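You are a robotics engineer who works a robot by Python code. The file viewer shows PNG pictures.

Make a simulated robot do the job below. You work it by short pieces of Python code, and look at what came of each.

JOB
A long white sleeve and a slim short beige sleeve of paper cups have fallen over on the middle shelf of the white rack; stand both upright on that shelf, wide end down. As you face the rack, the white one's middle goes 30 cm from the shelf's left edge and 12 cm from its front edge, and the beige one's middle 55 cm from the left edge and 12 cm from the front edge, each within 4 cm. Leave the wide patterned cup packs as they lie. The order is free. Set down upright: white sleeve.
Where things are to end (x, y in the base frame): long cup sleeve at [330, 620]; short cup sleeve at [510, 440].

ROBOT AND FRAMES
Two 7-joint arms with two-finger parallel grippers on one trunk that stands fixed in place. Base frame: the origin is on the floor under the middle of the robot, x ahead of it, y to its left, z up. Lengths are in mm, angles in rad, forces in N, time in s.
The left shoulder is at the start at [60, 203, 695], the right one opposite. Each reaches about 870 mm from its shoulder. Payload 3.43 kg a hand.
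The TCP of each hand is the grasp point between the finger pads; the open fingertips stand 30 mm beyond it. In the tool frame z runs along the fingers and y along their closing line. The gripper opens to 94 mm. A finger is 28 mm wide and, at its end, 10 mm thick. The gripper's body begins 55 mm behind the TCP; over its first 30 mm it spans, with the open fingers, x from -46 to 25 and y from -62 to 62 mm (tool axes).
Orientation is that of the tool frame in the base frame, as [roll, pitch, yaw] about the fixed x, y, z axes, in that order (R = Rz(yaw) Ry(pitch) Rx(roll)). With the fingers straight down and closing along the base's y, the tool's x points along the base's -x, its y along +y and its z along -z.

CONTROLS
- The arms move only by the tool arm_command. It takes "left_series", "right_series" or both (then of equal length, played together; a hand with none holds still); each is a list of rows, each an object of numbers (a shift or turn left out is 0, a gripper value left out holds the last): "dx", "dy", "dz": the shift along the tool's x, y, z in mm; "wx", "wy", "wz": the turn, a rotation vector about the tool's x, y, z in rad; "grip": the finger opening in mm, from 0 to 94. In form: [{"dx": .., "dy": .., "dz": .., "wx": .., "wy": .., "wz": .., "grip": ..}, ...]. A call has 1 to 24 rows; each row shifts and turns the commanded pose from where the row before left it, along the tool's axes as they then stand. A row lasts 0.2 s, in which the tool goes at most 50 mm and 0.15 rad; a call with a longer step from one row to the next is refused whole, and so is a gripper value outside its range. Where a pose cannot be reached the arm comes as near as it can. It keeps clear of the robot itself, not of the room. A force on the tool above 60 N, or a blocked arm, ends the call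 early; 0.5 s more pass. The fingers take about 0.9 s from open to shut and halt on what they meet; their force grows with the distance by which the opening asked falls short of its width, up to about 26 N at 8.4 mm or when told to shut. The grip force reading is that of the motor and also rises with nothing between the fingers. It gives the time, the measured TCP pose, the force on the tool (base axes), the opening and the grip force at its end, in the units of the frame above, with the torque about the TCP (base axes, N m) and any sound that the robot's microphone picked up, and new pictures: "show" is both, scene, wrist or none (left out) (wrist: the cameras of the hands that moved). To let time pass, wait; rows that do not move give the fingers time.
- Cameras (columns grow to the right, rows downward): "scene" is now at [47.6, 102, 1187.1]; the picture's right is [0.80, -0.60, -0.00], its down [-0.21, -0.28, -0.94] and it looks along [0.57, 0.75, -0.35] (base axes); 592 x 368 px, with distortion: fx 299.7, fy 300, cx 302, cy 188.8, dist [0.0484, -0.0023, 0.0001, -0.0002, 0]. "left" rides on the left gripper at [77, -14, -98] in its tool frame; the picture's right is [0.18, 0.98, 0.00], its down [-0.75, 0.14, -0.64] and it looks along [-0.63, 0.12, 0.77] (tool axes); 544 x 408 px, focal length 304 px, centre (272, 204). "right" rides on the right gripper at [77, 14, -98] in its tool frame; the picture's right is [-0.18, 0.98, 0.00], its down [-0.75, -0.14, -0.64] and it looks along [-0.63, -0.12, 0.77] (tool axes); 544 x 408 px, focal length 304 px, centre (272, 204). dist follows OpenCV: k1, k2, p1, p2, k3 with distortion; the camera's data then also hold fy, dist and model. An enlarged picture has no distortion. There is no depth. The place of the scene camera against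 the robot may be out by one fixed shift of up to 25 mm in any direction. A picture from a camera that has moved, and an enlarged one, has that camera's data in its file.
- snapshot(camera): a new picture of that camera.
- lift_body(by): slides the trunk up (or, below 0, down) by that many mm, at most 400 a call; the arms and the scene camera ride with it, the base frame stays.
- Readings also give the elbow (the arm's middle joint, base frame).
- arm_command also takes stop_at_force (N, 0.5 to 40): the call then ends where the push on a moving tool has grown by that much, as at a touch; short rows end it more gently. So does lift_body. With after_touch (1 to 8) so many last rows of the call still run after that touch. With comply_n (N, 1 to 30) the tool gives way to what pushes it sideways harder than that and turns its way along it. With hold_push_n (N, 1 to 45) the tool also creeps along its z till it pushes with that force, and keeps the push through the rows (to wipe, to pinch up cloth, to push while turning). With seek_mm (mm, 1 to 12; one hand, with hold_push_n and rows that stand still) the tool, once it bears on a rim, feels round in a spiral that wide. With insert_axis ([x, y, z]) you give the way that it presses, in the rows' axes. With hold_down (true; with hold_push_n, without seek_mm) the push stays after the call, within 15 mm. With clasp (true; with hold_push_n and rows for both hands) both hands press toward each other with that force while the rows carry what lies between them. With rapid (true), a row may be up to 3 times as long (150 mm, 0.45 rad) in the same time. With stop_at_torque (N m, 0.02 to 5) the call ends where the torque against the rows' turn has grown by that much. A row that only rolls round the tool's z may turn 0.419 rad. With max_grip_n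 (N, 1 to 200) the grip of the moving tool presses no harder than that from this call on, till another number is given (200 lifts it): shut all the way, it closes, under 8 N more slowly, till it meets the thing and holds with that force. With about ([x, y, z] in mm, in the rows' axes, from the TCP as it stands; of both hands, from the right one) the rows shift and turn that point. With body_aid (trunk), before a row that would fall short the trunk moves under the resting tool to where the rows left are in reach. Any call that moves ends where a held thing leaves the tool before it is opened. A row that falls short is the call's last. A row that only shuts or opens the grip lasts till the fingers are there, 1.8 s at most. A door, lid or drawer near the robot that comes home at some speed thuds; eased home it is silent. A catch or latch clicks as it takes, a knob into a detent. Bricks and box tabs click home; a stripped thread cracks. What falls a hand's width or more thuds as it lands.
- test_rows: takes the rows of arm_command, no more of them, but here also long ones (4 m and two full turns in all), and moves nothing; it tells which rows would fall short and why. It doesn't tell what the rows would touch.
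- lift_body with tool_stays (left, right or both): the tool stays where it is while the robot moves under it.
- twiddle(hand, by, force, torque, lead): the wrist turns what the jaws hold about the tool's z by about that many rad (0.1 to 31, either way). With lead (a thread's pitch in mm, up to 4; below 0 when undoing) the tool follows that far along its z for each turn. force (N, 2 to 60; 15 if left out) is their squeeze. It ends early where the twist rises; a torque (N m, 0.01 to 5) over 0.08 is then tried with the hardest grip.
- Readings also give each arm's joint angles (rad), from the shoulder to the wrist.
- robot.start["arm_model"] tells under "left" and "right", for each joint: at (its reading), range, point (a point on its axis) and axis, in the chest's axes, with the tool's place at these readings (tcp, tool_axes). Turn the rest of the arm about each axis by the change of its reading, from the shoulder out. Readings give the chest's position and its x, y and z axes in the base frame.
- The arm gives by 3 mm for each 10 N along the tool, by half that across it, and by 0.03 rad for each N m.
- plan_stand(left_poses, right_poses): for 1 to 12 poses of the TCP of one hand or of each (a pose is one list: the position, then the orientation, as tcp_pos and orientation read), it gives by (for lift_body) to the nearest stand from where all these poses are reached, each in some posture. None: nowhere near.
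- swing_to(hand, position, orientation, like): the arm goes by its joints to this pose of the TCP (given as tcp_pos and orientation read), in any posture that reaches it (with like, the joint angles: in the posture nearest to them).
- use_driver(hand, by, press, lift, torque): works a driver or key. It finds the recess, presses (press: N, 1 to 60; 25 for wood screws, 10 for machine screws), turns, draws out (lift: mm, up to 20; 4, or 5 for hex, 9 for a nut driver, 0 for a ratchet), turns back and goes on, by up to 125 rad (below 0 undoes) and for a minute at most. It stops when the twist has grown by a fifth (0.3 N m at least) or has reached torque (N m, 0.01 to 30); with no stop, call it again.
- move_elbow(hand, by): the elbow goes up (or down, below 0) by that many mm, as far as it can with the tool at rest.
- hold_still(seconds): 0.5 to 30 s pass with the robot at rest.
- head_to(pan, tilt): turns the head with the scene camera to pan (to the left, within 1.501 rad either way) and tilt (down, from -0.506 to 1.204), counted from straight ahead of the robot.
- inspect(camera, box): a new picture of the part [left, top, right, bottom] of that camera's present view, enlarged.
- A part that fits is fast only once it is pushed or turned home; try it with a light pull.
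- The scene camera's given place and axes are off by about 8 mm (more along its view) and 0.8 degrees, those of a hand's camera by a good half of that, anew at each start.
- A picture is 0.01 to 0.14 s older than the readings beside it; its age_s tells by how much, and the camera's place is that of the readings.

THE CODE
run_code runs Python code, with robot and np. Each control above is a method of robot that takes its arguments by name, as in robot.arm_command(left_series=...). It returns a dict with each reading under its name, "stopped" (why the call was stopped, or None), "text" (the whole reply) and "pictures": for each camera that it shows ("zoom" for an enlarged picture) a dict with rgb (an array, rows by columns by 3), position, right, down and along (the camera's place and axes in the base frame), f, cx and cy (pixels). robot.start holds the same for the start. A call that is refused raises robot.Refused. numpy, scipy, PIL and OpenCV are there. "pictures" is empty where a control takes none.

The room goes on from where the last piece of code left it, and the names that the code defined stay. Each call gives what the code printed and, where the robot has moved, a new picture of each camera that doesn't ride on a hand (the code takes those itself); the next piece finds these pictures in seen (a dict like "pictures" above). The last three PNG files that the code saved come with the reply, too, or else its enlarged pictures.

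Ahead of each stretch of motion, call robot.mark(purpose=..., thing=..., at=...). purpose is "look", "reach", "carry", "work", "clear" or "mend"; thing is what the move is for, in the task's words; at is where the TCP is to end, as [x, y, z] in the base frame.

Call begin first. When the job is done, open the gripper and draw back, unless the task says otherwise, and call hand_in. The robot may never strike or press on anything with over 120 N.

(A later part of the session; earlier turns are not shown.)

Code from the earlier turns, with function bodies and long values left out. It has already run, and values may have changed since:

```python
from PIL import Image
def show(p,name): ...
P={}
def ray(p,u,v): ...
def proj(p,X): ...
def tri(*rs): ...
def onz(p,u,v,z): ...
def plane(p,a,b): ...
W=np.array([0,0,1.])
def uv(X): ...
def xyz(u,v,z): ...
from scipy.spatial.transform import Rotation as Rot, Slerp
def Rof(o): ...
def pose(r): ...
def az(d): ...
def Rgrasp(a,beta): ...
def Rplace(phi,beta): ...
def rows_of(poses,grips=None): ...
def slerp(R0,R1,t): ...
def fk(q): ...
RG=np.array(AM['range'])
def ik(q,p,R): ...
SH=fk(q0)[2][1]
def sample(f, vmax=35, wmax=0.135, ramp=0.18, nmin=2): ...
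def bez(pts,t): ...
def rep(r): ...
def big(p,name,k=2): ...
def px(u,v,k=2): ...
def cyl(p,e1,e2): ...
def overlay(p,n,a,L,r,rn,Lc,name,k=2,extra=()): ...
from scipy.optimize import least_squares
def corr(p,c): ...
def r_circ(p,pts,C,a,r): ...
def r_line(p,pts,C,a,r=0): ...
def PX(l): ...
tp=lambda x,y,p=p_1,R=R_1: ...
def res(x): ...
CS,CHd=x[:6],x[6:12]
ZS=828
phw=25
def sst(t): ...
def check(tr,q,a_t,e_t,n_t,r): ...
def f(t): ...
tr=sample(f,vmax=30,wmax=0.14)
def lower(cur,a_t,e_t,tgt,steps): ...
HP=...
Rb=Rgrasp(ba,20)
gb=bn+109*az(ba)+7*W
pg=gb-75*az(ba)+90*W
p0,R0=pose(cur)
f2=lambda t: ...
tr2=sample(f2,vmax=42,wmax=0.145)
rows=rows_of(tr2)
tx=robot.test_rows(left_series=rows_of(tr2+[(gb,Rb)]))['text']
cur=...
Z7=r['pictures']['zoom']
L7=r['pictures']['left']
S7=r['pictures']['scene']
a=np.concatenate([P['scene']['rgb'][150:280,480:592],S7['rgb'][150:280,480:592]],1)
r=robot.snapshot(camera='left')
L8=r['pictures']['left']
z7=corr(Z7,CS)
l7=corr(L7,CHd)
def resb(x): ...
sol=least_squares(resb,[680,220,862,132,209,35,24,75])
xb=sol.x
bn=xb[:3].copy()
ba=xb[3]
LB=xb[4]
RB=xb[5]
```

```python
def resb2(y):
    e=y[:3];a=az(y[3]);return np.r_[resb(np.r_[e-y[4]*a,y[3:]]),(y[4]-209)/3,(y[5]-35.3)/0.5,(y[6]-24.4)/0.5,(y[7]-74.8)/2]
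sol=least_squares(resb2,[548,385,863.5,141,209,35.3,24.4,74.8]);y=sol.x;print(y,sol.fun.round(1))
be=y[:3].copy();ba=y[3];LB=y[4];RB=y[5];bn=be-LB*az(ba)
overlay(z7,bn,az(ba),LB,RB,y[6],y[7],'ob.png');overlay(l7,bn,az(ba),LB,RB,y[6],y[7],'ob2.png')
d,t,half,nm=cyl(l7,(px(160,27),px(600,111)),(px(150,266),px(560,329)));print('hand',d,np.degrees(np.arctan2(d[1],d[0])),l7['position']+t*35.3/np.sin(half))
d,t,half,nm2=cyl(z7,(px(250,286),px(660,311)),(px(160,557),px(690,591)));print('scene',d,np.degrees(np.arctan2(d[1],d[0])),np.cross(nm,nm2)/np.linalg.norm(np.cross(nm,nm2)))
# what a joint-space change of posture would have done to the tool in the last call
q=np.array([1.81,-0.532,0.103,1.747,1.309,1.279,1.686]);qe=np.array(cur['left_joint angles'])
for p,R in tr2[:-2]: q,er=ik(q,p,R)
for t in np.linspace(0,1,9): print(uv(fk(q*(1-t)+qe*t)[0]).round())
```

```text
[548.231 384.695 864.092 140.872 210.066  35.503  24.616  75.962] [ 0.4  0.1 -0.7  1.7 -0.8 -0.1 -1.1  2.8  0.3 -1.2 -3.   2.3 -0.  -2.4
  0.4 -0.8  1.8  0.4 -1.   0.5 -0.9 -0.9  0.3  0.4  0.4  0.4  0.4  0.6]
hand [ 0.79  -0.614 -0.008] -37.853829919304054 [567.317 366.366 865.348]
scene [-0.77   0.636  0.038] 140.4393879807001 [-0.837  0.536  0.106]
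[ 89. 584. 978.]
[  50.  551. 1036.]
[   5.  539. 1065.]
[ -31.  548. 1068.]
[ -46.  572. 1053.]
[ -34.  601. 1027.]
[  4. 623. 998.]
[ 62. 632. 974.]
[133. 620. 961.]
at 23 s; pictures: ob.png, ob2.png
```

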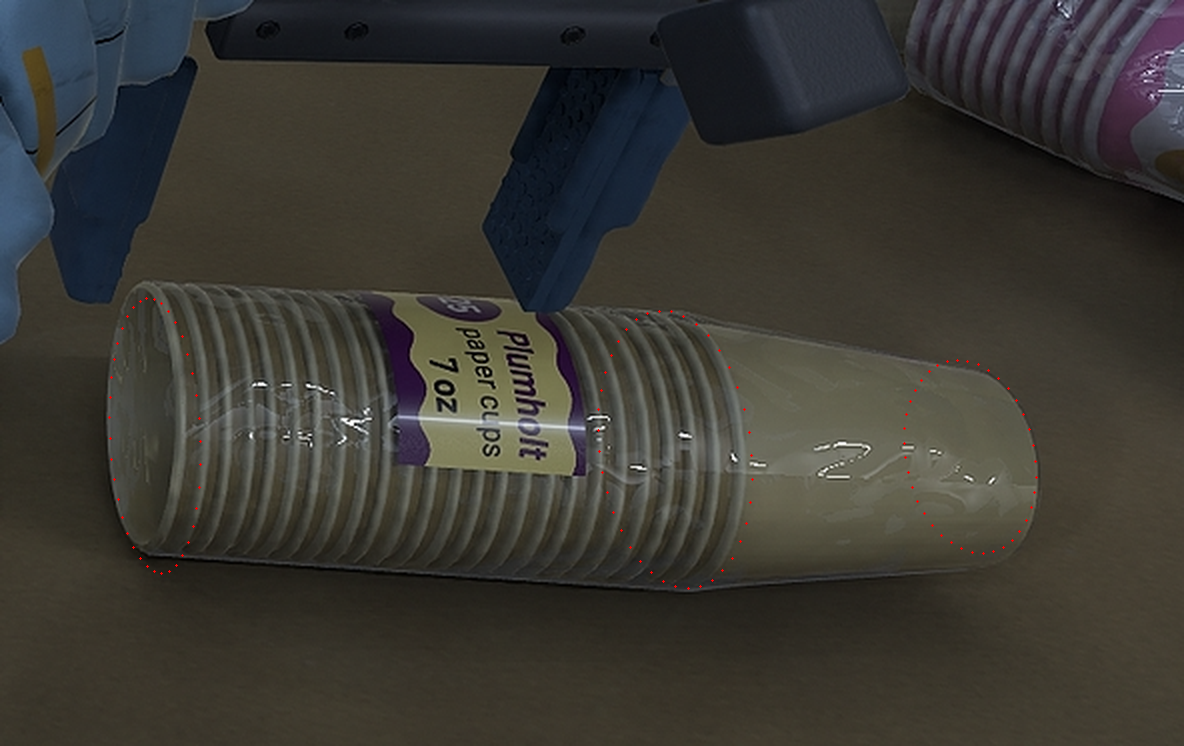

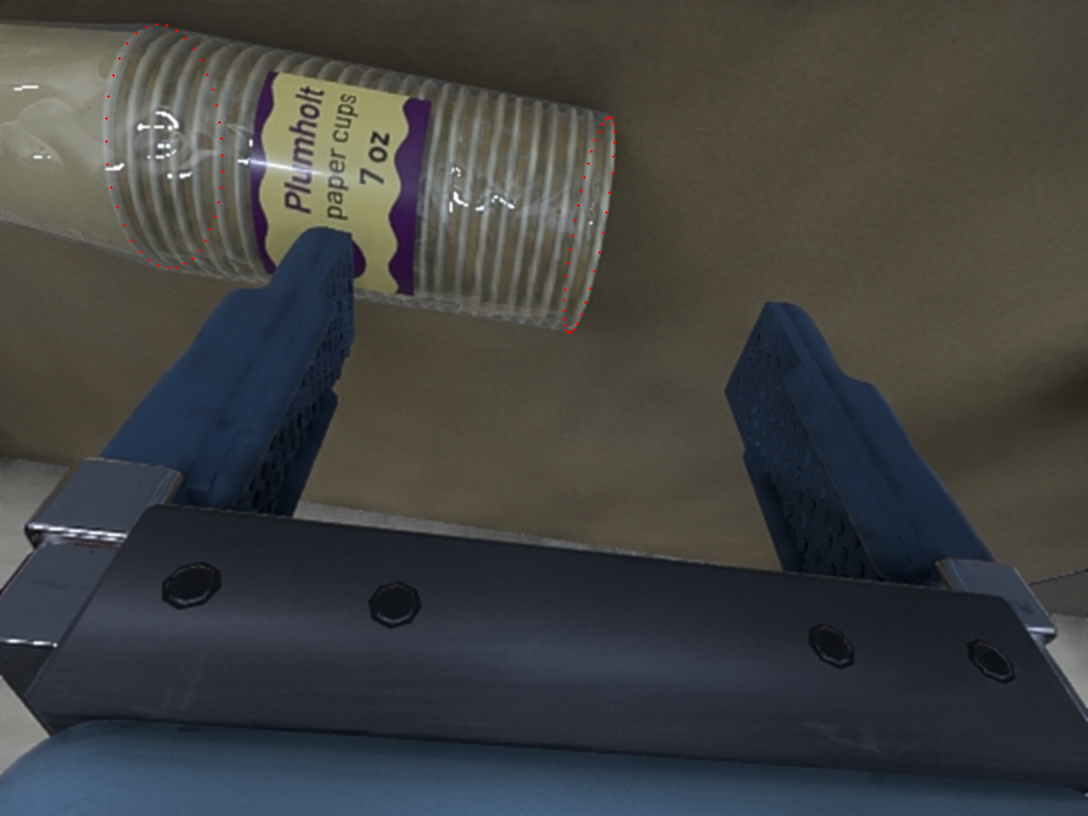

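```python
ba=141.5;be=np.array([547.8,383.8,864.]);bn=be-LB*az(ba)
def Rg2(a,beta,gam): return Rot.from_rotvec(az(a)*np.radians(gam)).as_matrix()@Rgrasp(a,beta)
Rb=Rg2(ba,-3,-15);print(Rb[:,2])
gb=be-96*az(ba)-15*Rb[:,2]
FP=np.array([[x,sg*yy,z] for x in(-14,0,14) for sg in(-1,1) for z,ys in[(30,(47,57)),(15,(47,64)),(0,(47,66)),(-25,(47,68)),(-50,(47,70))] for yy in ys]+[[x,yy,-55] for x in(-46,-10,25) for yy in(-62,-30,0,30,62)]+[[x,yy,-80] for x in(60,100) for yy in(-36,-14,8)])
def gap(p,R):
    H=p+FP@R.T-be;sx=-(H@az(ba));rad=np.linalg.norm(H+np.outer(sx,az(ba)),axis=1)-RB
    ax=np.maximum(-sx,sx-LB)
    return np.where((rad>0)&(ax>0),np.hypot(rad,ax),np.maximum(rad,ax)).min(),(H[:,2]+be[2]-ZS).min()
p0,R0=pose(cur)
pg=gb+85*az(ba)-62*Rb[:,2]
trA=sample(lambda t:(bez([p0,p0+(pg-p0)*np.array([.8,.8,0])+3*W,pg],t),slerp(R0,Rb,t)),vmax=30,wmax=0.14)
trB=sample(lambda t:(bez([pg,gb+35*az(ba)-25*Rb[:,2],gb],t),Rb),vmax=20)
def sim(tr,q,pr_=True):
    Q=[]
    for p,R in tr:
        q,er=ik(q,p,R);pts=fk(q)[2];Q.append(q)
        if pr_:print(uv(p).round(),'gap',np.round(gap(p,R)),'wr',uv(p-205*R[:,2]).round(),round(np.linalg.norm(p-205*R[:,2]-SH)),'el',uv(pts[3]).round(),q.round(2),round(er,3))
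    return np.array(Q)
Q=sim(trA+trB[1:],np.array(cur['left_joint angles']))
print(len(trA+trB[1:])-1,robot.test_rows(left_series=rows_of(trA+trB[1:]))['text'])
a_t=Rb.T@az(ba);e_t=Rb.T@(be-gb);n_t=Rb.T@(bn-gb)
for phb in [0,10,20]:
    Rpb=Rplace(phb,-3);pb=np.array([510,440,ZS])-Rpb@e_t;ph=pb+22*W
    trC=sample(lambda t:(bez([gb,gb+55*az(175)+60*W,ph+30*W,ph],t),slerp(Rb,Rpb,sst((t-0.12)/0.88))),vmax=28,wmax=0.13)
    print(phb);check(trC,Q[-1],a_t,e_t,n_t,RB)
    print(robot.test_rows(left_series=rows_of(trA[::4]+[trA[-1],trB[-1]]+trC[1:]))['text'])
```

```text
s in reach
0
[211. 666. 878.] low 0 wide [116. 659. 864.] nar [325. 683. 864.] wr [ 206.  612. 1076.] 647 el [ 12. 394. 948.] [-0.1  0.6 -0.   0.7 -0.5  1.7  2.4] 0.0
[203. 660. 889.] low 11 wide [108. 653. 874.] nar [317. 677. 874.] wr [ 198.  606. 1086.] 646 el [  5. 389. 954.] [-0.1  0.6 -0.   0.7 -0.5  1.7  2.4] 0.0
[183. 653. 907.] low 27 wide [ 88. 646. 891.] nar [297. 670. 894.] wr [ 176.  598. 1104.] 642 el [-13. 381. 967.] [-0.1  0.5 -0.   0.7 -0.5  1.7  2.4] 0.0
[162. 650. 921.] low 32 wide [ 69. 641. 895.] nar [276. 670. 921.] wr [ 135.  588. 1115.] 626 el [-54. 365. 987.] [-0.1  0.4 -0.   0.9 -0.5  1.6  2.5] 0.0
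[146. 649. 930.] low 31 wide [ 57. 639. 893.] nar [258. 671. 944.] wr [  98.  578. 1117.] 608 el [ -89.  348. 1000.] [-0.   0.3 -0.   1.  -0.4  1.4  2.5] 0.0
[132. 649. 937.] low 28 wide [ 49. 639. 889.] nar [242. 674. 965.] wr [  65.  570. 1113.] 590 el [-118.  330. 1008.] [-0.   0.2 -0.   1.2 -0.4  1.3  2.5] 0.0
[120. 649. 942.] low 24 wide [ 44. 639. 884.] nar [225. 675. 984.] wr [  34.  561. 1106.] 571 el [-143.  313. 1014.] [ 0.   0.1 -0.   1.3 -0.3  1.1  2.5] 0.0
[109. 650. 946.] low 22 wide [ 40. 641. 879.] nar [ 207.  677. 1002.] wr [   6.  554. 1095.] 552 el [-163.  295. 1017.] [ 0.1 -0.  -0.   1.4 -0.2  1.   2.5] 0.0
[ 98. 651. 949.] low 20 wide [ 39. 643. 874.] nar [ 188.  678. 1017.] wr [ -19.  546. 1081.] 533 el [-180.  278. 1018.] [ 0.1 -0.1 -0.1  1.5 -0.1  0.8  2.4] 0.0
[ 88. 652. 952.] low 19 wide [ 38. 646. 870.] nar [ 168.  678. 1031.] wr [ -41.  539. 1064.] 514 el [-195.  264. 1018.] [ 0.1 -0.1 -0.1  1.6  0.   0.7  2.4] 0.0
[ 78. 654. 954.] low 19 wide [ 39. 649. 866.] nar [ 148.  678. 1043.] wr [ -60.  533. 1045.] 494 el [-208.  253. 1016.] [ 0.1 -0.2 -0.2  1.7  0.2  0.5  2.2] 0.0
[ 69. 655. 955.] low 20 wide [ 40. 654. 863.] nar [ 126.  678. 1053.] wr [ -76.  528. 1025.] 475 el [-224.  246. 1012.] [-0.  -0.2 -0.3  1.8  0.4  0.4  2.1] 0.0
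[ 60. 657. 956.] low 22 wide [ 43. 658. 861.] nar [ 104.  677. 1061.] wr [ -88.  523. 1003.] 456 el [-247.  247. 1001.] [-0.2 -0.3 -0.5  1.9  0.6  0.3  1.9] 0.0
[ 51. 659. 955.] low 25 wide [ 45. 664. 859.] nar [  82.  675. 1066.] wr [-98. 520. 979.] 437 el [-285.  262.  976.] [-0.6 -0.4 -0.7  1.9  0.7  0.1  1.7] 0.0
[ 43. 660. 952.] low 26 wide [ 48. 669. 856.] nar [  60.  673. 1066.] wr [-104.  517.  952.] 418 el [-331.  294.  928.] [-0.9 -0.6 -0.9  2.   0.7 -0.1  1.6] 0.0
[ 39. 661. 945.] low 22 wide [ 49. 672. 850.] nar [  49.  672. 1060.] wr [-106.  516.  934.] 407 el [-349.  314.  896.] [-1.  -0.7 -0.9  2.   0.7 -0.2  1.6] 0.0
every row is in reach
10
[211. 666. 878.] low 0 wide [116. 659. 864.] nar [325. 683. 864.] wr [ 206.  612. 1076.] 647 el [ 12. 394. 948.] [-0.1  0.6 -0.   0.7 -0.5  1.7  2.4] 0.0
[203. 660. 888.] low 10 wide [108. 654. 874.] nar [317. 677. 874.] wr [ 199.  607. 1086.] 646 el [  6. 390. 954.] [-0.1  0.6 -0.   0.7 -0.5  1.7  2.4] 0.0
[185. 653. 906.] low 27 wide [ 90. 646. 890.] nar [299. 670. 892.] wr [ 178.  598. 1103.] 643 el [-11. 382. 966.] [-0.1  0.5 -0.   0.7 -0.5  1.7  2.4] 0.0
[164. 650. 920.] low 32 wide [ 71. 640. 896.] nar [278. 670. 918.] wr [ 142.  587. 1114.] 627 el [-49. 366. 986.] [-0.1  0.4 -0.   0.9 -0.5  1.6  2.5] 0.0
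[149. 648. 929.] low 31 wide [ 60. 638. 894.] nar [262. 673. 940.] wr [ 108.  576. 1116.] 609 el [ -84.  349. 1000.] [-0.1  0.3 -0.   1.  -0.5  1.4  2.5] 0.0
[136. 648. 935.] low 29 wide [ 52. 636. 890.] nar [246. 676. 960.] wr [  78.  565. 1113.] 591 el [-112.  332. 1008.] [-0.   0.2 -0.   1.2 -0.4  1.3  2.5] 0.0
[125. 648. 940.] low 26 wide [ 46. 636. 886.] nar [230. 678. 978.] wr [  51.  555. 1107.] 572 el [-137.  314. 1014.] [-0.   0.1 -0.   1.3 -0.4  1.1  2.6] 0.0
[114. 649. 944.] low 23 wide [ 42. 637. 881.] nar [214. 680. 995.] wr [  26.  545. 1097.] 553 el [-158.  297. 1017.] [ 0.   0.  -0.   1.4 -0.3  1.   2.6] 0.0
[104. 650. 948.] low 21 wide [ 40. 638. 877.] nar [ 197.  682. 1010.] wr [   4.  536. 1085.] 534 el [-176.  281. 1018.] [ 0.  -0.1 -0.1  1.5 -0.3  0.8  2.6] 0.0
[ 95. 651. 950.] low 20 wide [ 39. 641. 872.] nar [ 179.  682. 1024.] wr [ -16.  527. 1071.] 514 el [-191.  266. 1018.] [ 0.  -0.1 -0.1  1.6 -0.2  0.7  2.6] 0.0
[ 86. 652. 953.] low 19 wide [ 39. 644. 869.] nar [ 160.  682. 1036.] wr [ -33.  519. 1055.] 494 el [-205.  253. 1017.] [ 0.  -0.2 -0.1  1.7 -0.2  0.5  2.6] 0.0
[ 77. 653. 954.] low 20 wide [ 40. 648. 865.] nar [ 140.  682. 1047.] wr [ -47.  512. 1037.] 474 el [-217.  243. 1015.] [ 0.  -0.2 -0.2  1.8 -0.1  0.4  2.6] 0.0
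[ 68. 654. 955.] low 21 wide [ 42. 652. 863.] nar [ 120.  681. 1056.] wr [ -58.  505. 1017.] 455 el [-230.  237. 1011.] [-0.  -0.3 -0.2  1.9 -0.   0.2  2.6] 0.0
[ 60. 656. 956.] low 23 wide [ 44. 657. 861.] nar [ 100.  679. 1062.] wr [-67. 500. 997.] 436 el [-245.  236. 1004.] [-0.2 -0.3 -0.4  1.9  0.   0.1  2.5] 0.0
[ 52. 657. 955.] low 25 wide [ 46. 663. 859.] nar [  79.  676. 1066.] wr [-73. 496. 975.] 418 el [-263.  241.  994.] [-0.3 -0.3 -0.5  2.   0.  -0.1  2.5] 0.0
[ 44. 659. 952.] low 26 wide [ 48. 669. 856.] nar [  59.  673. 1066.] wr [-76. 493. 951.] 399 el [-279.  249.  983.] [-0.4 -0.4 -0.6  2.1 -0.  -0.2  2.6] 0.0
[ 41. 659. 945.] low 22 wide [ 49. 672. 850.] nar [  49.  672. 1060.] wr [-76. 492. 934.] 388 el [-285.  255.  978.] [-0.5 -0.4 -0.7  2.1 -0.  -0.3  2.6] 0.0
every row is in reach
20
[211. 666. 878.] low 0 wide [116. 659. 864.] nar [325. 683. 864.] wr [ 206.  612. 1076.] 647 el [ 12. 394. 948.] [-0.1  0.6 -0.   0.7 -0.5  1.7  2.4] 0.0
[203. 660. 888.] low 10 wide [108. 653. 874.] nar [317. 677. 874.] wr [ 198.  606. 1086.] 646 el [  6. 390. 954.] [-0.1  0.6 -0.   0.7 -0.5  1.7  2.4] 0.0
[184. 653. 906.] low 27 wide [ 89. 646. 891.] nar [298. 670. 893.] wr [ 177.  598. 1104.] 642 el [-12. 381. 967.] [-0.1  0.5 -0.   0.7 -0.5  1.7  2.4] 0.0
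[164. 649. 921.] low 33 wide [ 71. 639. 896.] nar [277. 671. 919.] wr [ 141.  584. 1114.] 625 el [-52. 363. 988.] [-0.1  0.4 -0.   0.9 -0.5  1.6  2.5] 0.0
[149. 648. 929.] low 32 wide [ 60. 636. 894.] nar [261. 675. 941.] wr [ 110.  571. 1115.] 606 el [ -86.  345. 1001.] [-0.1  0.3 -0.   1.1 -0.5  1.4  2.5] 0.0
[136. 648. 935.] low 29 wide [ 52. 634. 891.] nar [245. 679. 960.] wr [  82.  558. 1111.] 587 el [-114.  328. 1010.] [-0.1  0.2 -0.   1.2 -0.5  1.3  2.6] 0.0
[125. 648. 940.] low 26 wide [ 47. 633. 886.] nar [229. 682. 978.] wr [  57.  546. 1104.] 567 el [-139.  311. 1015.] [-0.   0.1 -0.   1.3 -0.5  1.1  2.7] 0.0
[115. 648. 944.] low 24 wide [ 43. 634. 881.] nar [213. 684. 995.] wr [  35.  534. 1095.] 546 el [-160.  294. 1018.] [-0.  -0.  -0.   1.4 -0.4  1.   2.7] 0.0
[105. 649. 948.] low 21 wide [ 41. 635. 877.] nar [ 196.  686. 1010.] wr [  16.  523. 1082.] 526 el [-178.  278. 1018.] [-0.  -0.1 -0.1  1.5 -0.5  0.8  2.8] 0.0
[ 96. 650. 950.] low 20 wide [ 40. 638. 873.] nar [ 178.  687. 1024.] wr [  -1.  513. 1068.] 505 el [-194.  264. 1018.] [-0.  -0.1 -0.1  1.6 -0.5  0.7  2.9] 0.0
[ 87. 651. 953.] low 19 wide [ 40. 641. 869.] nar [ 159.  687. 1036.] wr [ -15.  503. 1052.] 484 el [-206.  250. 1017.] [ 0.  -0.2 -0.1  1.7 -0.5  0.5  3. ] 0.0
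[ 78. 652. 954.] low 20 wide [ 41. 645. 866.] nar [ 139.  686. 1047.] wr [ -26.  495. 1034.] 464 el [-205.  231. 1021.] [ 0.2 -0.2  0.1  1.8 -0.5  0.3  3. ] 0.0
[ 70. 653. 956.] low 21 wide [ 43. 650. 863.] nar [ 119.  684. 1056.] wr [ -35.  487. 1015.] 443 el [-199.  215. 1024.] [ 0.4 -0.3  0.2  1.9 -0.4  0.2  3. ] 0.0
[ 62. 655. 956.] low 23 wide [ 44. 656. 861.] nar [  99.  681. 1062.] wr [-40. 481. 995.] 424 el [-193.  203. 1027.] [ 0.5 -0.3  0.2  2.  -0.3 -0.   3. ] 0.0
[ 54. 656. 955.] low 25 wide [ 46. 662. 859.] nar [  79.  678. 1066.] wr [-44. 477. 973.] 406 el [-188.  198. 1029.] [ 0.6 -0.3  0.3  2.1 -0.2 -0.2  3. ] 0.0
[ 47. 657. 952.] low 26 wide [ 49. 669. 856.] nar [  59.  674. 1066.] wr [-44. 474. 950.] 388 el [-184.  198. 1030.] [ 0.6 -0.3  0.3  2.1 -0.1 -0.4  3. ] 0.0
[ 43. 658. 945.] low 22 wide [ 49. 672. 850.] nar [  49.  672. 1060.] wr [-43. 473. 934.] 377 el [-182.  202. 1030.] [ 0.7 -0.3  0.3  2.2 -0.1 -0.5  3. ] 0.0
every row is in reach
at 23 s; pictures: scene
```

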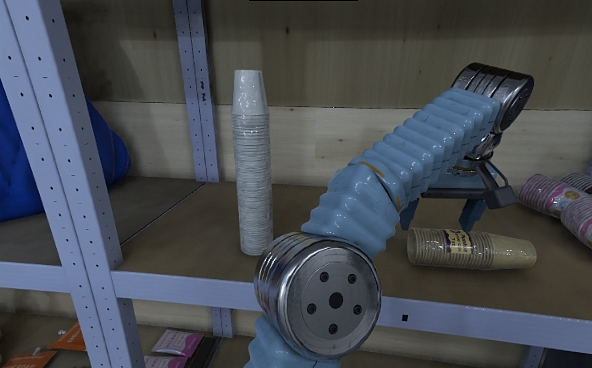

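```python
Q=sim(trA+trB[1:],np.array(cur['left_joint angles']))
r=robot.test_rows(left_series=rows_of(trA+trB[1:]));print(r)
MID=RG.mean(1);HALF=(RG[:,1]-RG[:,0])/2
def track(tr,q,k,pw_=1):
    q=np.array(q,float);Q=[q];em=0
    for a,b in zip(tr[:-1],tr[1:]):
        for t in (0.5,1):
            p=a[0]*(1-t)+b[0]*t;R=slerp(a[1],b[1],t)
            pp,RR,pts,axs=fk(q);J=np.r_[np.cross(axs,(pp-pts)/1000).T,0.3*axs.T];nv=np.linalg.svd(J)[2][-1]
            q=q-k*nv*(nv@(((q-MID)/HALF)**pw_))
            q,er=ik(q,p,R);em=max(em,er)
        Q.append(q)
    return np.array(Q),em
print('actual white carry [1.876,-0.419,0.398,1.546,1.276,1.068,1.827]; transit',qe)
for k,pw_ in [(0,1),(0.02,1),(0.05,1),(0.1,1),(0.05,3),(0.1,3)]:
    a,e1=track(tr,[1.206,0.469,0.937,0.618,-0.932,1.649,0.45],k,pw_);b,e2=track(tr2,[1.81,-0.532,0.103,1.747,1.309,1.279,1.686],k,pw_)
    print(k,pw_,a[-1].round(2),b[-1].round(2),round(e2,3))
```

```text
[132. 621. 959.] gap [37. 98.] wr [ 140.  551. 1151.] 631 el [-57. 356. 993.] [-0.09  0.35  0.14  0.86 -0.72  1.77  0.87] 0.0
[131. 622. 959.] gap [37. 97.] wr [ 139.  553. 1152.] 632 el [-55. 357. 992.] [-0.09  0.35  0.13  0.84 -0.71  1.78  0.92] 0.0
[131. 624. 959.] gap [36. 95.] wr [ 138.  557. 1153.] 635 el [-51. 359. 990.] [-0.09  0.37  0.12  0.81 -0.7   1.79  1.04] 0.0
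[130. 626. 959.] gap [35. 92.] wr [ 137.  561. 1153.] 637 el [-48. 361. 989.] [-0.1   0.38  0.1   0.79 -0.69  1.8   1.15] 0.0
[129. 629. 958.] gap [34. 90.] wr [ 136.  565. 1153.] 639 el [-46. 363. 987.] [-0.1   0.39  0.09  0.77 -0.67  1.81  1.27] 0.0
[128. 630. 957.] gap [34. 87.] wr [ 135.  569. 1153.] 641 el [-44. 365. 986.] [-0.1   0.39  0.07  0.76 -0.66  1.81  1.39] 0.0
[128. 632. 956.] gap [34. 85.] wr [ 133.  572. 1152.] 641 el [-43. 366. 985.] [-0.1   0.4   0.06  0.75 -0.64  1.81  1.51] 0.0
[127. 634. 954.] gap [34. 82.] wr [ 132.  575. 1151.] 642 el [-43. 367. 984.] [-0.09  0.4   0.05  0.74 -0.62  1.81  1.64] 0.0
[127. 635. 952.] gap [35. 80.] wr [ 130.  578. 1149.] 642 el [-44. 367. 984.] [-0.09  0.4   0.03  0.74 -0.61  1.8   1.76] 0.0
[126. 637. 950.] gap [35. 77.] wr [ 128.  580. 1147.] 641 el [-45. 367. 984.] [-0.09  0.4   0.02  0.75 -0.59  1.79  1.89] 0.0
[126. 638. 947.] gap [34. 74.] wr [ 126.  582. 1144.] 640 el [-47. 367. 985.] [-0.09  0.39  0.01  0.77 -0.57  1.78  2.02] 0.0
[126. 639. 944.] gap [34. 71.] wr [ 124.  584. 1141.] 638 el [-49. 366. 986.] [-0.09  0.38 -0.01  0.79 -0.55  1.76  2.15] 0.0
[125. 639. 940.] gap [32. 68.] wr [ 122.  585. 1138.] 635 el [-52. 365. 987.] [-0.09  0.37 -0.02  0.81 -0.53  1.74  2.28] 0.0
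[125. 640. 938.] gap [31. 66.] wr [ 120.  586. 1136.] 634 el [-54. 364. 988.] [-0.09  0.37 -0.03  0.83 -0.52  1.73  2.35] 0.0
[132. 642. 933.] gap [27. 61.] wr [ 128.  588. 1131.] 634 el [-50. 366. 986.] [-0.09  0.38 -0.03  0.82 -0.52  1.72  2.36] 0.0
[147. 646. 923.] gap [21. 51.] wr [ 142.  592. 1121.] 636 el [-40. 371. 981.] [-0.1   0.42 -0.03  0.81 -0.52  1.7   2.37] 0.0
[161. 651. 913.] gap [16. 41.] wr [ 156.  597. 1111.] 637 el [-30. 376. 976.] [-0.1   0.45 -0.03  0.79 -0.52  1.69  2.39] 0.0
[175. 655. 903.] gap [13. 31.] wr [ 170.  601. 1101.] 640 el [-19. 381. 969.] [-0.1   0.49 -0.02  0.77 -0.52  1.68  2.4 ] 0.0
[189. 659. 893.] gap [11. 21.] wr [ 185.  605. 1091.] 642 el [ -7. 386. 962.] [-0.11  0.54 -0.02  0.74 -0.52  1.67  2.41] 0.0
[204. 664. 883.] gap [12. 11.] wr [ 199.  610. 1081.] 646 el [  5. 391. 953.] [-0.11  0.58 -0.02  0.69 -0.52  1.67  2.41] 0.0
[211. 666. 878.] gap [11.  6.] wr [ 206.  612. 1076.] 648 el [ 12. 394. 948.] [-0.11  0.61 -0.02  0.67 -0.52  1.67  2.41] 0.0
{'stopped': None, 'text': 'every row is in reach', 'every row is in reach': '', 'pictures': {}}
actual white carry [1.876,-0.419,0.398,1.546,1.276,1.068,1.827]; transit [-0.094  0.354  0.141  0.84  -0.719  1.782  0.862]
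0 1 [ 2.19 -0.47  0.52  1.53  1.44  1.23  1.8 ] [ 2.25 -0.65  1.57  0.87  0.27  1.66  0.39] 0.052
0.02 1 [ 1.69 -0.38  0.31  1.53  1.17  0.99  1.88] [ 2.25 -0.64  1.59  0.87  0.26  1.66  0.4 ] 0.052
0.05 1 [ 1.17 -0.35  0.04  1.53  0.9   0.82  2.  ] [ 0.26  0.42  0.8   0.84 -1.02  1.89  0.96] 0.0
0.1 1 [ 0.8  -0.35 -0.17  1.53  0.66  0.73  2.14] [ 0.07  0.37  0.43  0.84 -0.84  1.82  0.9 ] 0.0
0.05 3 [ 1.71 -0.38  0.33  1.53  1.18  1.    1.87] [ 2.25 -0.64  1.59  0.87  0.26  1.66  0.4 ] 0.052
0.1 3 [ 1.44 -0.36  0.18  1.53  1.04  0.91  1.93] [ 0.34  0.46  1.01  0.84 -1.14  1.95  0.99] 0.0
at 23 s; pictures: scene
```

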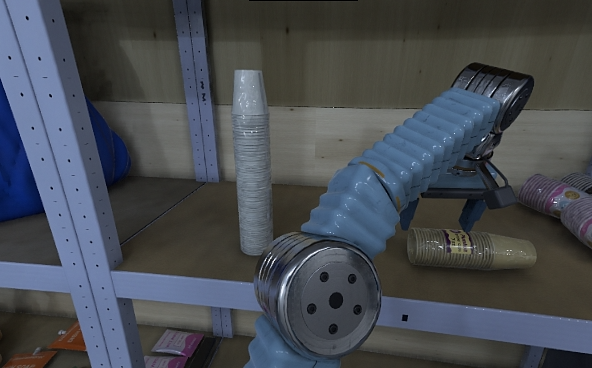

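```python
robot.mark(purpose='mend',thing='short beige sleeve',at=[float(v) for v in pg])
r=robot.arm_command(left_series=rows_of(trA),show='both');rep(r);cur=r;A9=r['pictures'];print(pg)
overlay(corr(A9['left'],CHd),bn,az(ba),LB,RB,y[6],y[7],'o9.png')
r=robot.inspect(camera='scene',box=[395,190,555,290]);Z9=r['pictures']['zoom']
p,R=pose(cur)
overlay(corr(Z9,CS),bn,az(ba),LB,RB,y[6],y[7],'z9.png',extra=[p+R@np.array([x_,y_,30]) for x_ in(-14,14) for y_ in(-48,48)])
```

```text
stopped None
{'clock': 25.6, 'left_tcp_pos': [541.0, 364.9, 939.8], 'left_orientation': [-2.883, -0.055, -0.69], 'left_force': [-0.3, -0.1, 0.0], 'left_torque': [0.0, -0.01, -0.03], 'left_grip_width': 93.8, 'left_finger_force': 0.0, 'left_joint angles': [-0.106, 0.379, -0.056, 0.796, -0.508, 1.738, 2.334], 'left_elbow': [217.8, 293.7, 986.0], "left joints allow a turn about the tool's z of": [5.411, -0.698], 'chest position': [0.9, -0.0, 694.9]}
[540.866 363.886 938.274]
at 26 s; pictures: scene, o9.png, z9.png
```

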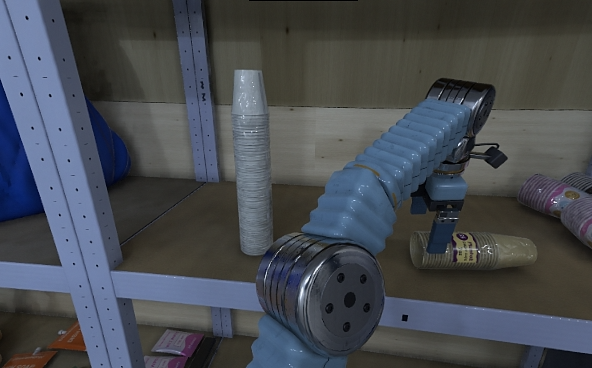

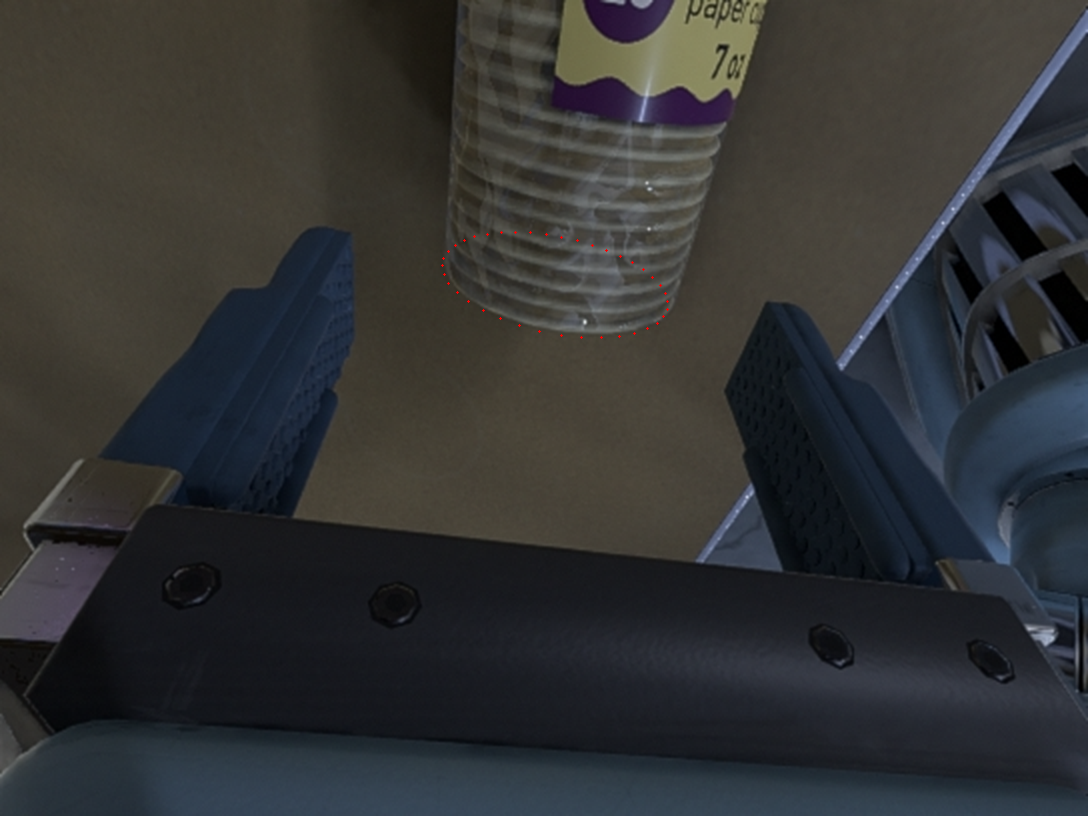

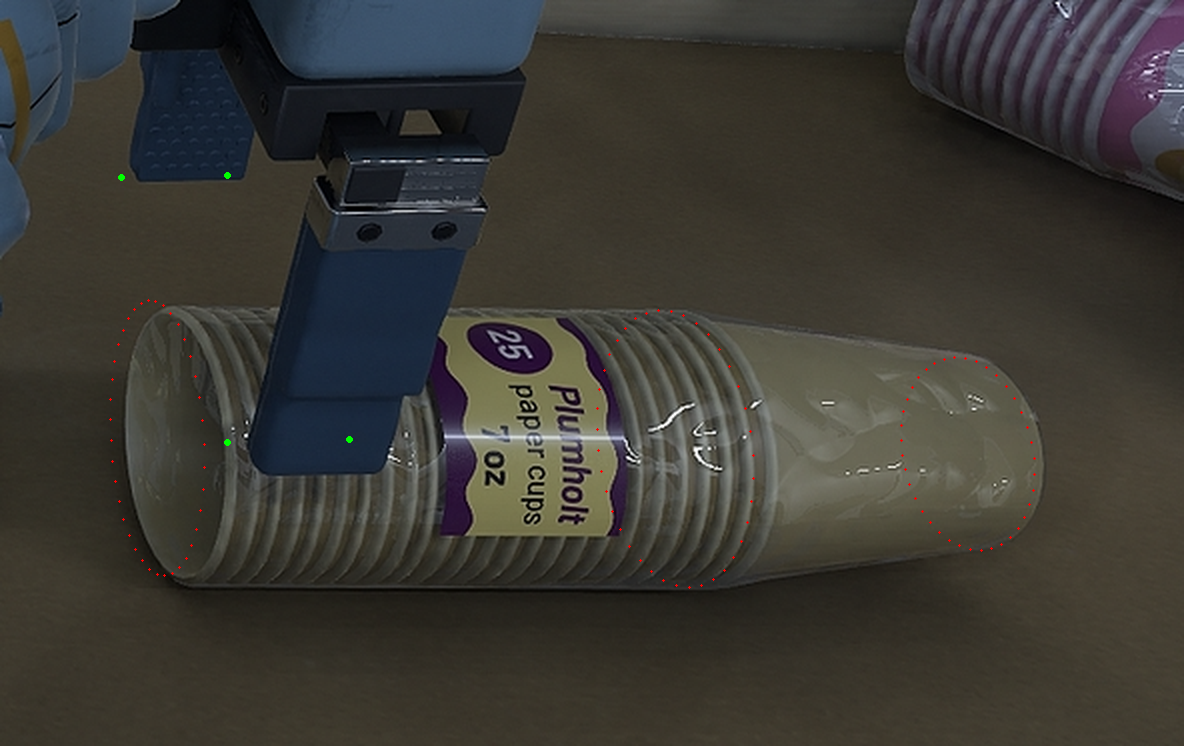

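```python
import time
Ls=[A9['left']]
for i in range(3):
    r=robot.snapshot(camera='left');Ls.append(r['pictures']['left']);print(r['text'][:200]);time.sleep(0.5)
Image.fromarray(np.concatenate([l['rgb'][0:190,200:410] for l in Ls],1).astype(np.uint8)).resize((1680,380),Image.LANCZOS).save('seq.png')
big(Ls[-1],'l10.png')
r=robot.inspect(camera='scene',box=[395,190,555,290]);Z10=r['pictures']['zoom'];big(Z10,'z10.png')
```

```text
taken
taken
taken
at 26 s; pictures: seq.png, l10.png, z10.png
```

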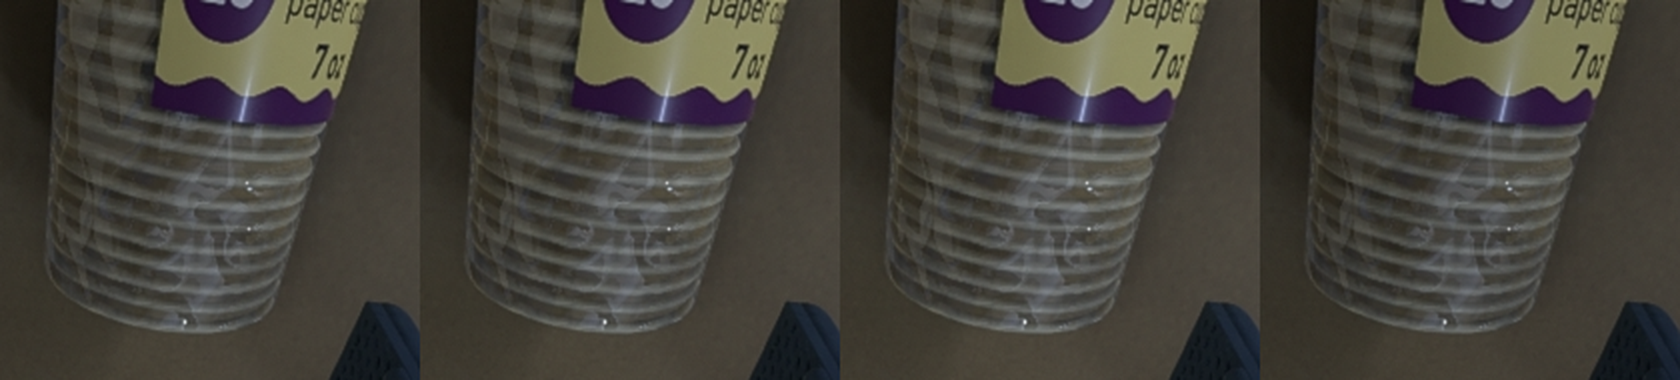

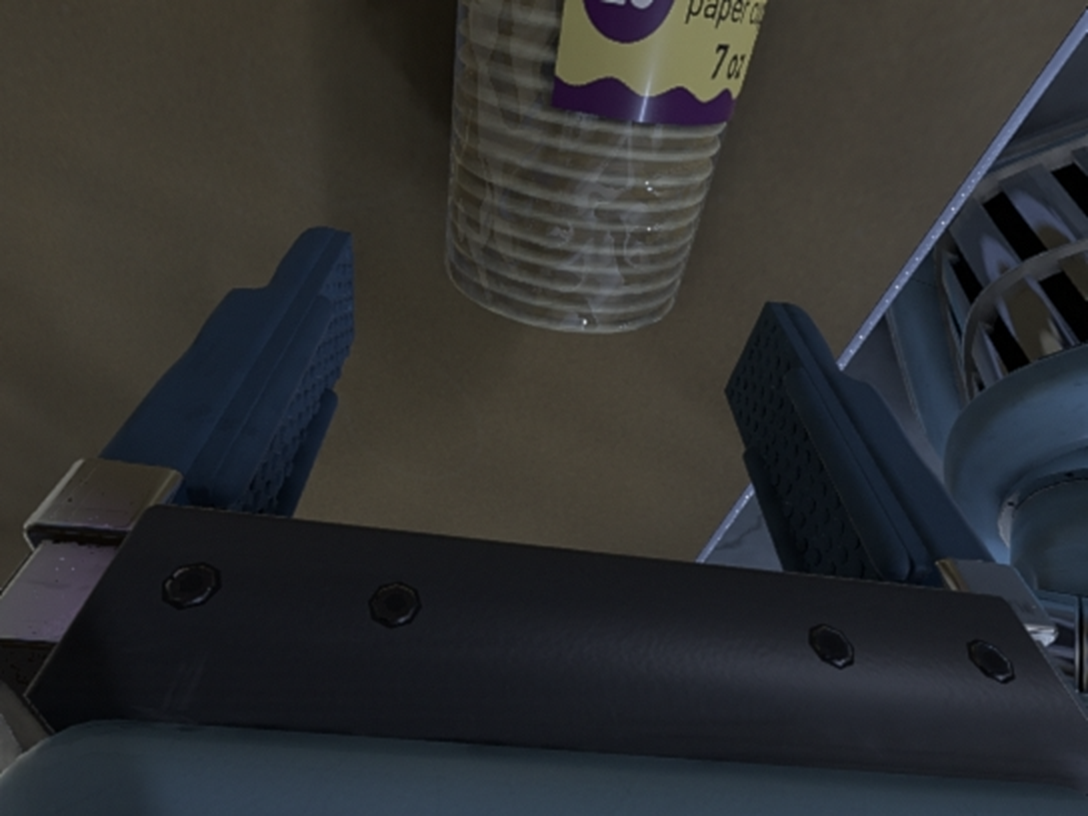

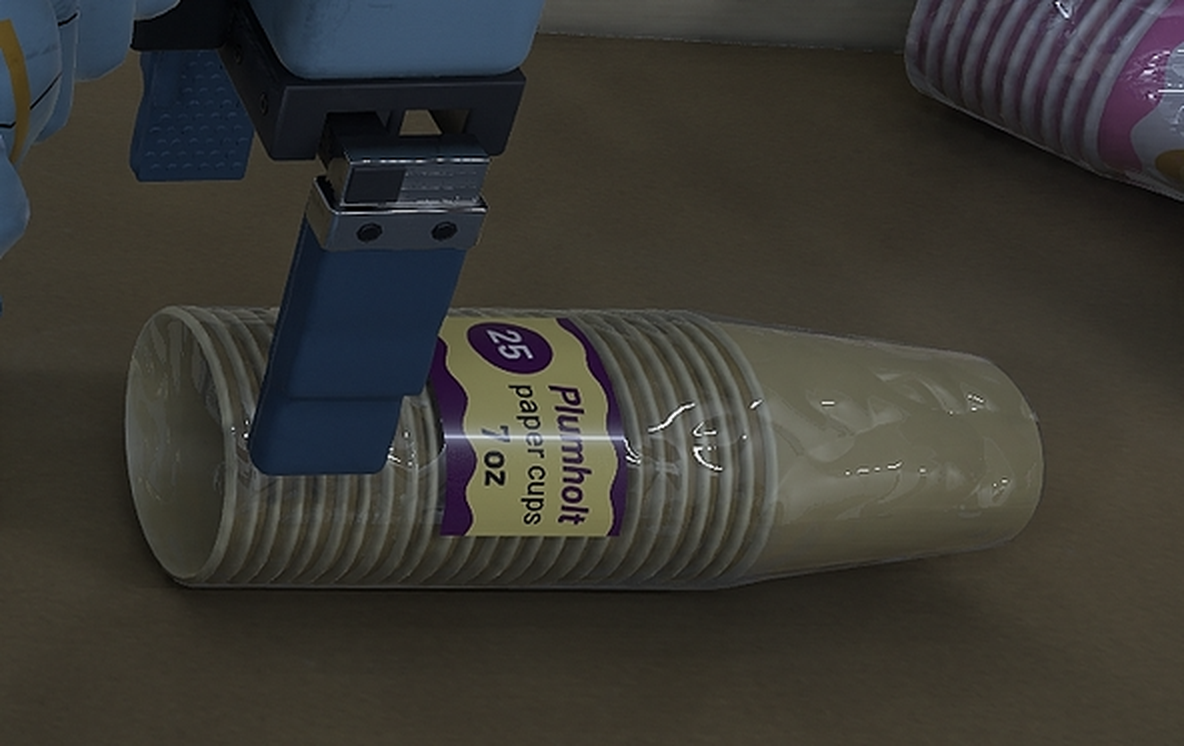

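```python
z10=corr(Z10,CS);l10=corr(Ls[-1],CHd)
def resc(y):
    e=y[:3];a=az(y[3])*np.cos(y[4])+W*np.sin(y[4]);L,r,rn,Lc=209.5,35.5,24.5,75.5;n=e-L*a
    zz=corr(z10,np.r_[y[5:7],0,0,0,0])
    o=[[(e[2]-r-ZS)/3],y[5:7]/3]
    o.append(r_circ(zz,PX([(1043,460),(1010,378),(1020,535)]),n,a,rn)/3)
    o.append(r_circ(zz,PX([(775,460)]),n+Lc*a,a,r)/4)
    o.append(r_circ(zz,PX([(168,306),(125,430),(185,584),(233,470)]),e,a,r)/2)
    o.append(r_line(zz,PX([(260,307),(680,310),(200,587),(710,590)]),n,a,r)/2)
    o.append(r_line(l10,PX([(459,2),(446,260),(770,2),(677,292)]),n,a,r))
    o.append(r_circ(l10,PX([(470,300),(530,326),(600,333),(660,318)]),e,a,r))
    return np.concatenate(o)
sol=least_squares(resc,[548,383,864,145,0,0,0],x_scale=[1,1,1,1,.01,1,1]);yc=sol.x;print(yc,sol.fun.round(1))
be=yc[:3].copy();be[2]=864;ba=yc[3];LB=209.5;bn=be-LB*az(ba)
Rb=Rg2(ba,-4,-14);gb=be-95*az(ba)-15*Rb[:,2]
p0,R0=pose(cur)
trB=sample(lambda t:(bez([p0,gb+35*az(ba)-27*Rb[:,2],gb],t),slerp(R0,Rb,min(1,t*1.8))),vmax=20)
Q=sim(trB,np.array(cur['left_joint angles']))
print(robot.test_rows(left_series=rows_of(trB))['text'])
a_t=Rb.T@az(ba);e_t=Rb.T@(be-gb);n_t=Rb.T@(bn-gb)
def carry(gb,Rb,phb,bulge,h=25,beta=-4):
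    Rpb=Rplace(phb,beta);pb=np.array([510,440,ZS])-Rpb@e_t;ph=pb+h*W
    def f(t):
        u=sst((t-0.12)/0.88)
        return bez([gb,gb+55*az(175)+65*W,ph+45*W,ph],t),Rot.from_rotvec(-W*np.radians(bulge)*np.sin(np.pi*u)).as_matrix()@slerp(Rb,Rpb,u)
    return sample(f,vmax=28,wmax=0.12),pb,Rpb
for phb in [5,10,15]:
  for bulge in [0,10]:
    trC,pb,Rpb=carry(gb,Rb,phb,bulge)
    for k in [0,0.015,0.04]:
        QQ,em=track(trC,Q[-1],k);print(phb,bulge,k,len(trC),QQ[-1].round(2),'q7max',QQ[:,6].max().round(2),'step',np.abs(np.diff(QQ,axis=0)).max().round(2),round(em,3),uv(fk(QQ[-1])[2][3]).round())
```

```text
[548.685 381.448 865.605 142.842  -0.002  -2.601  -2.649] [ 0.7 -0.9 -0.9 -0.3 -0.1  0.1  0.3  0.4  0.5  0.1  0.9  0.3  0.2  0.6
  0.5  0.5 -0.5  1.1 -0.2  0.5  0.7 -0.3 -1.1]
[125. 641. 940.] gap [30. 68.] wr [ 119.  587. 1138.] 636 el [-53. 364. 988.] [-0.1   0.37 -0.06  0.81 -0.5   1.73  2.33] 0.0
[132. 643. 935.] gap [26. 63.] wr [ 126.  590. 1133.] 636 el [-48. 366. 985.] [-0.1   0.39 -0.05  0.81 -0.5   1.72  2.34] 0.0
[147. 647. 925.] gap [20. 53.] wr [ 140.  595. 1123.] 638 el [-38. 372. 980.] [-0.1   0.43 -0.05  0.79 -0.5   1.71  2.37] 0.0
[161. 651. 915.] gap [15. 43.] wr [ 154.  600. 1113.] 640 el [-27. 377. 974.] [-0.11  0.46 -0.05  0.77 -0.49  1.7   2.38] 0.0
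[176. 656. 904.] gap [12. 33.] wr [ 168.  605. 1103.] 642 el [-16. 382. 967.] [-0.11  0.51 -0.05  0.74 -0.49  1.69  2.4 ] 0.0
[190. 660. 894.] gap [11. 22.] wr [ 183.  609. 1093.] 645 el [ -4. 388. 959.] [-0.11  0.55 -0.05  0.7  -0.48  1.68  2.41] 0.0
[205. 665. 884.] gap [12. 12.] wr [ 197.  614. 1082.] 648 el [  9. 393. 950.] [-0.11  0.6  -0.05  0.66 -0.48  1.68  2.42] 0.0
[212. 667. 879.] gap [11.  7.] wr [ 204.  616. 1077.] 650 el [ 15. 395. 945.] [-0.11  0.62 -0.05  0.64 -0.48  1.68  2.42] 0.0
every row is in reach
5 0 0 18 [-0.85 -0.57 -0.88  2.09  0.25 -0.27  2.11] q7max 2.55 step 0.23 0.0 [-331.  293.  928.]
5 0 0.015 18 [-0.86 -0.58 -0.88  2.09  0.28 -0.27  2.08] q7max 2.54 step 0.23 0.0 [-332.  294.  927.]
5 0 0.04 18 [-0.88 -0.59 -0.88  2.09  0.32 -0.28  2.02] q7max 2.55 step 0.24 0.0 [-334.  297.  924.]
5 10 0 18 [-1.14 -0.8  -0.91  2.09  0.83 -0.44  1.33] q7max 2.42 step 0.46 0.0 [-359.  346.  858.]
5 10 0.015 18 [-1.12 -0.79 -0.91  2.09  0.81 -0.43  1.36] q7max 2.42 step 0.44 0.0 [-358.  343.  863.]
5 10 0.04 18 [-1.11 -0.78 -0.91  2.09  0.8  -0.42  1.38] q7max 2.42 step 0.42 0.0 [-357.  340.  866.]
10 0 0 18 [-0.51 -0.4  -0.68  2.12 -0.06 -0.35  2.6 ] q7max 2.62 step 0.17 0.0 [-287.  256.  977.]
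10 0 0.015 18 [-0.54 -0.41 -0.7   2.12 -0.03 -0.35  2.56] q7max 2.63 step 0.17 0.0 [-290.  259.  974.]
10 0 0.04 18 [-0.59 -0.43 -0.73  2.12  0.04 -0.35  2.48] q7max 2.64 step 0.17 0.0 [-295.  263.  969.]
10 10 0 18 [-0.92 -0.6  -0.87  2.12  0.51 -0.42  1.83] q7max 2.42 step 0.3 0.0 [-333.  304.  921.]
10 10 0.015 18 [-0.92 -0.6  -0.87  2.12  0.51 -0.42  1.84] q7max 2.42 step 0.29 0.0 [-333.  303.  921.]
10 10 0.04 18 [-0.93 -0.6  -0.87  2.12  0.52 -0.43  1.83] q7max 2.42 step 0.3 0.0 [-334.  304.  920.]
15 0 0 18 [ 0.19 -0.29 -0.13  2.14 -0.22 -0.45  2.98] q7max 2.98 step 0.18 0.0 [-221.  220. 1016.]
15 0 0.015 18 [ 0.14 -0.29 -0.17  2.14 -0.2  -0.44  2.94] q7max 2.94 step 0.18 0.0 [-226.  222. 1014.]
15 0 0.04 18 [ 0.04 -0.3  -0.25  2.14 -0.14 -0.44  2.87] q7max 2.88 step 0.18 0.0 [-234.  226. 1011.]
15 10 0 18 [-0.55 -0.4  -0.67  2.14  0.25 -0.45  2.31] q7max 2.44 step 0.19 0.0 [-286.  260.  976.]
15 10 0.015 18 [-0.57 -0.41 -0.67  2.14  0.26 -0.45  2.29] q7max 2.44 step 0.19 0.0 [-287.  262.  975.]
15 10 0.04 18 [-0.6  -0.42 -0.69  2.14  0.29 -0.46  2.25] q7max 2.43 step 0.19 0.0 [-291.  265.  972.]
at 26 s; pictures: scene
```

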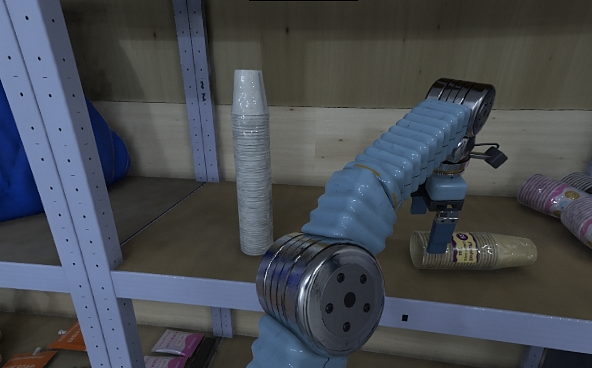

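```python
robot.mark(purpose='reach',thing='short beige sleeve',at=[float(v) for v in gb])
r=robot.arm_command(left_series=rows_of(trB),show='wrist');rep(r);cur=r;A11=r['pictures'];big(A11['left'],'l11.png');print(gb)
if r['stopped'] is None and np.linalg.norm(r['left_force'])<3 and np.linalg.norm(pose(r)[0]-gb)<5:
    r=robot.arm_command(left_series=[{'grip':0}],max_grip_n=18,show='both');rep(r);cur=r;A12=r['pictures'];big(A12['left'],'l12.png')
r=robot.inspect(camera='scene',box=[395,190,555,290]);Z12=r['pictures']['zoom'];big(Z12,'z12.png')
```

```text
stopped None
{'clock': 27.4, 'left_tcp_pos': [621.6, 322.1, 876.5], 'left_orientation': [-2.896, -0.064, -0.67], 'left_force': [-0.1, 0.1, 0.1], 'left_torque': [0.05, 0.02, 0.0], 'left_grip_width': 93.8, 'left_finger_force': 0.0, 'left_joint angles': [-0.119, 0.628, -0.061, 0.628, -0.48, 1.682, 2.412], 'left_elbow': [287.7, 266.7, 942.5], "left joints allow a turn about the tool's z of": [5.585, -0.698], 'chest position': [1.2, -0.1, 694.9]}
[621.378 321.814 878.519]
stopped None
{'clock': 28.8, 'left_tcp_pos': [621.8, 322.2, 876.6], 'left_orientation': [-2.892, -0.062, -0.665], 'left_force': [-0.1, 0.6, -0.1], 'left_mean force': [0.25, 0.16, 0.08], 'left_torque': [-0.04, -0.02, 0.0], 'left_grip_width': 70.9, 'left_finger_force': 15.7, 'left_joint angles': [-0.122, 0.628, -0.065, 0.628, -0.482, 1.681, 2.417], 'left_elbow': [292.5, 266.7, 942.8], "left joints allow a turn about the tool's z of": [5.585, -0.698], 'chest position': [1.2, -0.1, 694.9]}
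at 29 s; pictures: scene, l11.png, l12.png, z12.png
```

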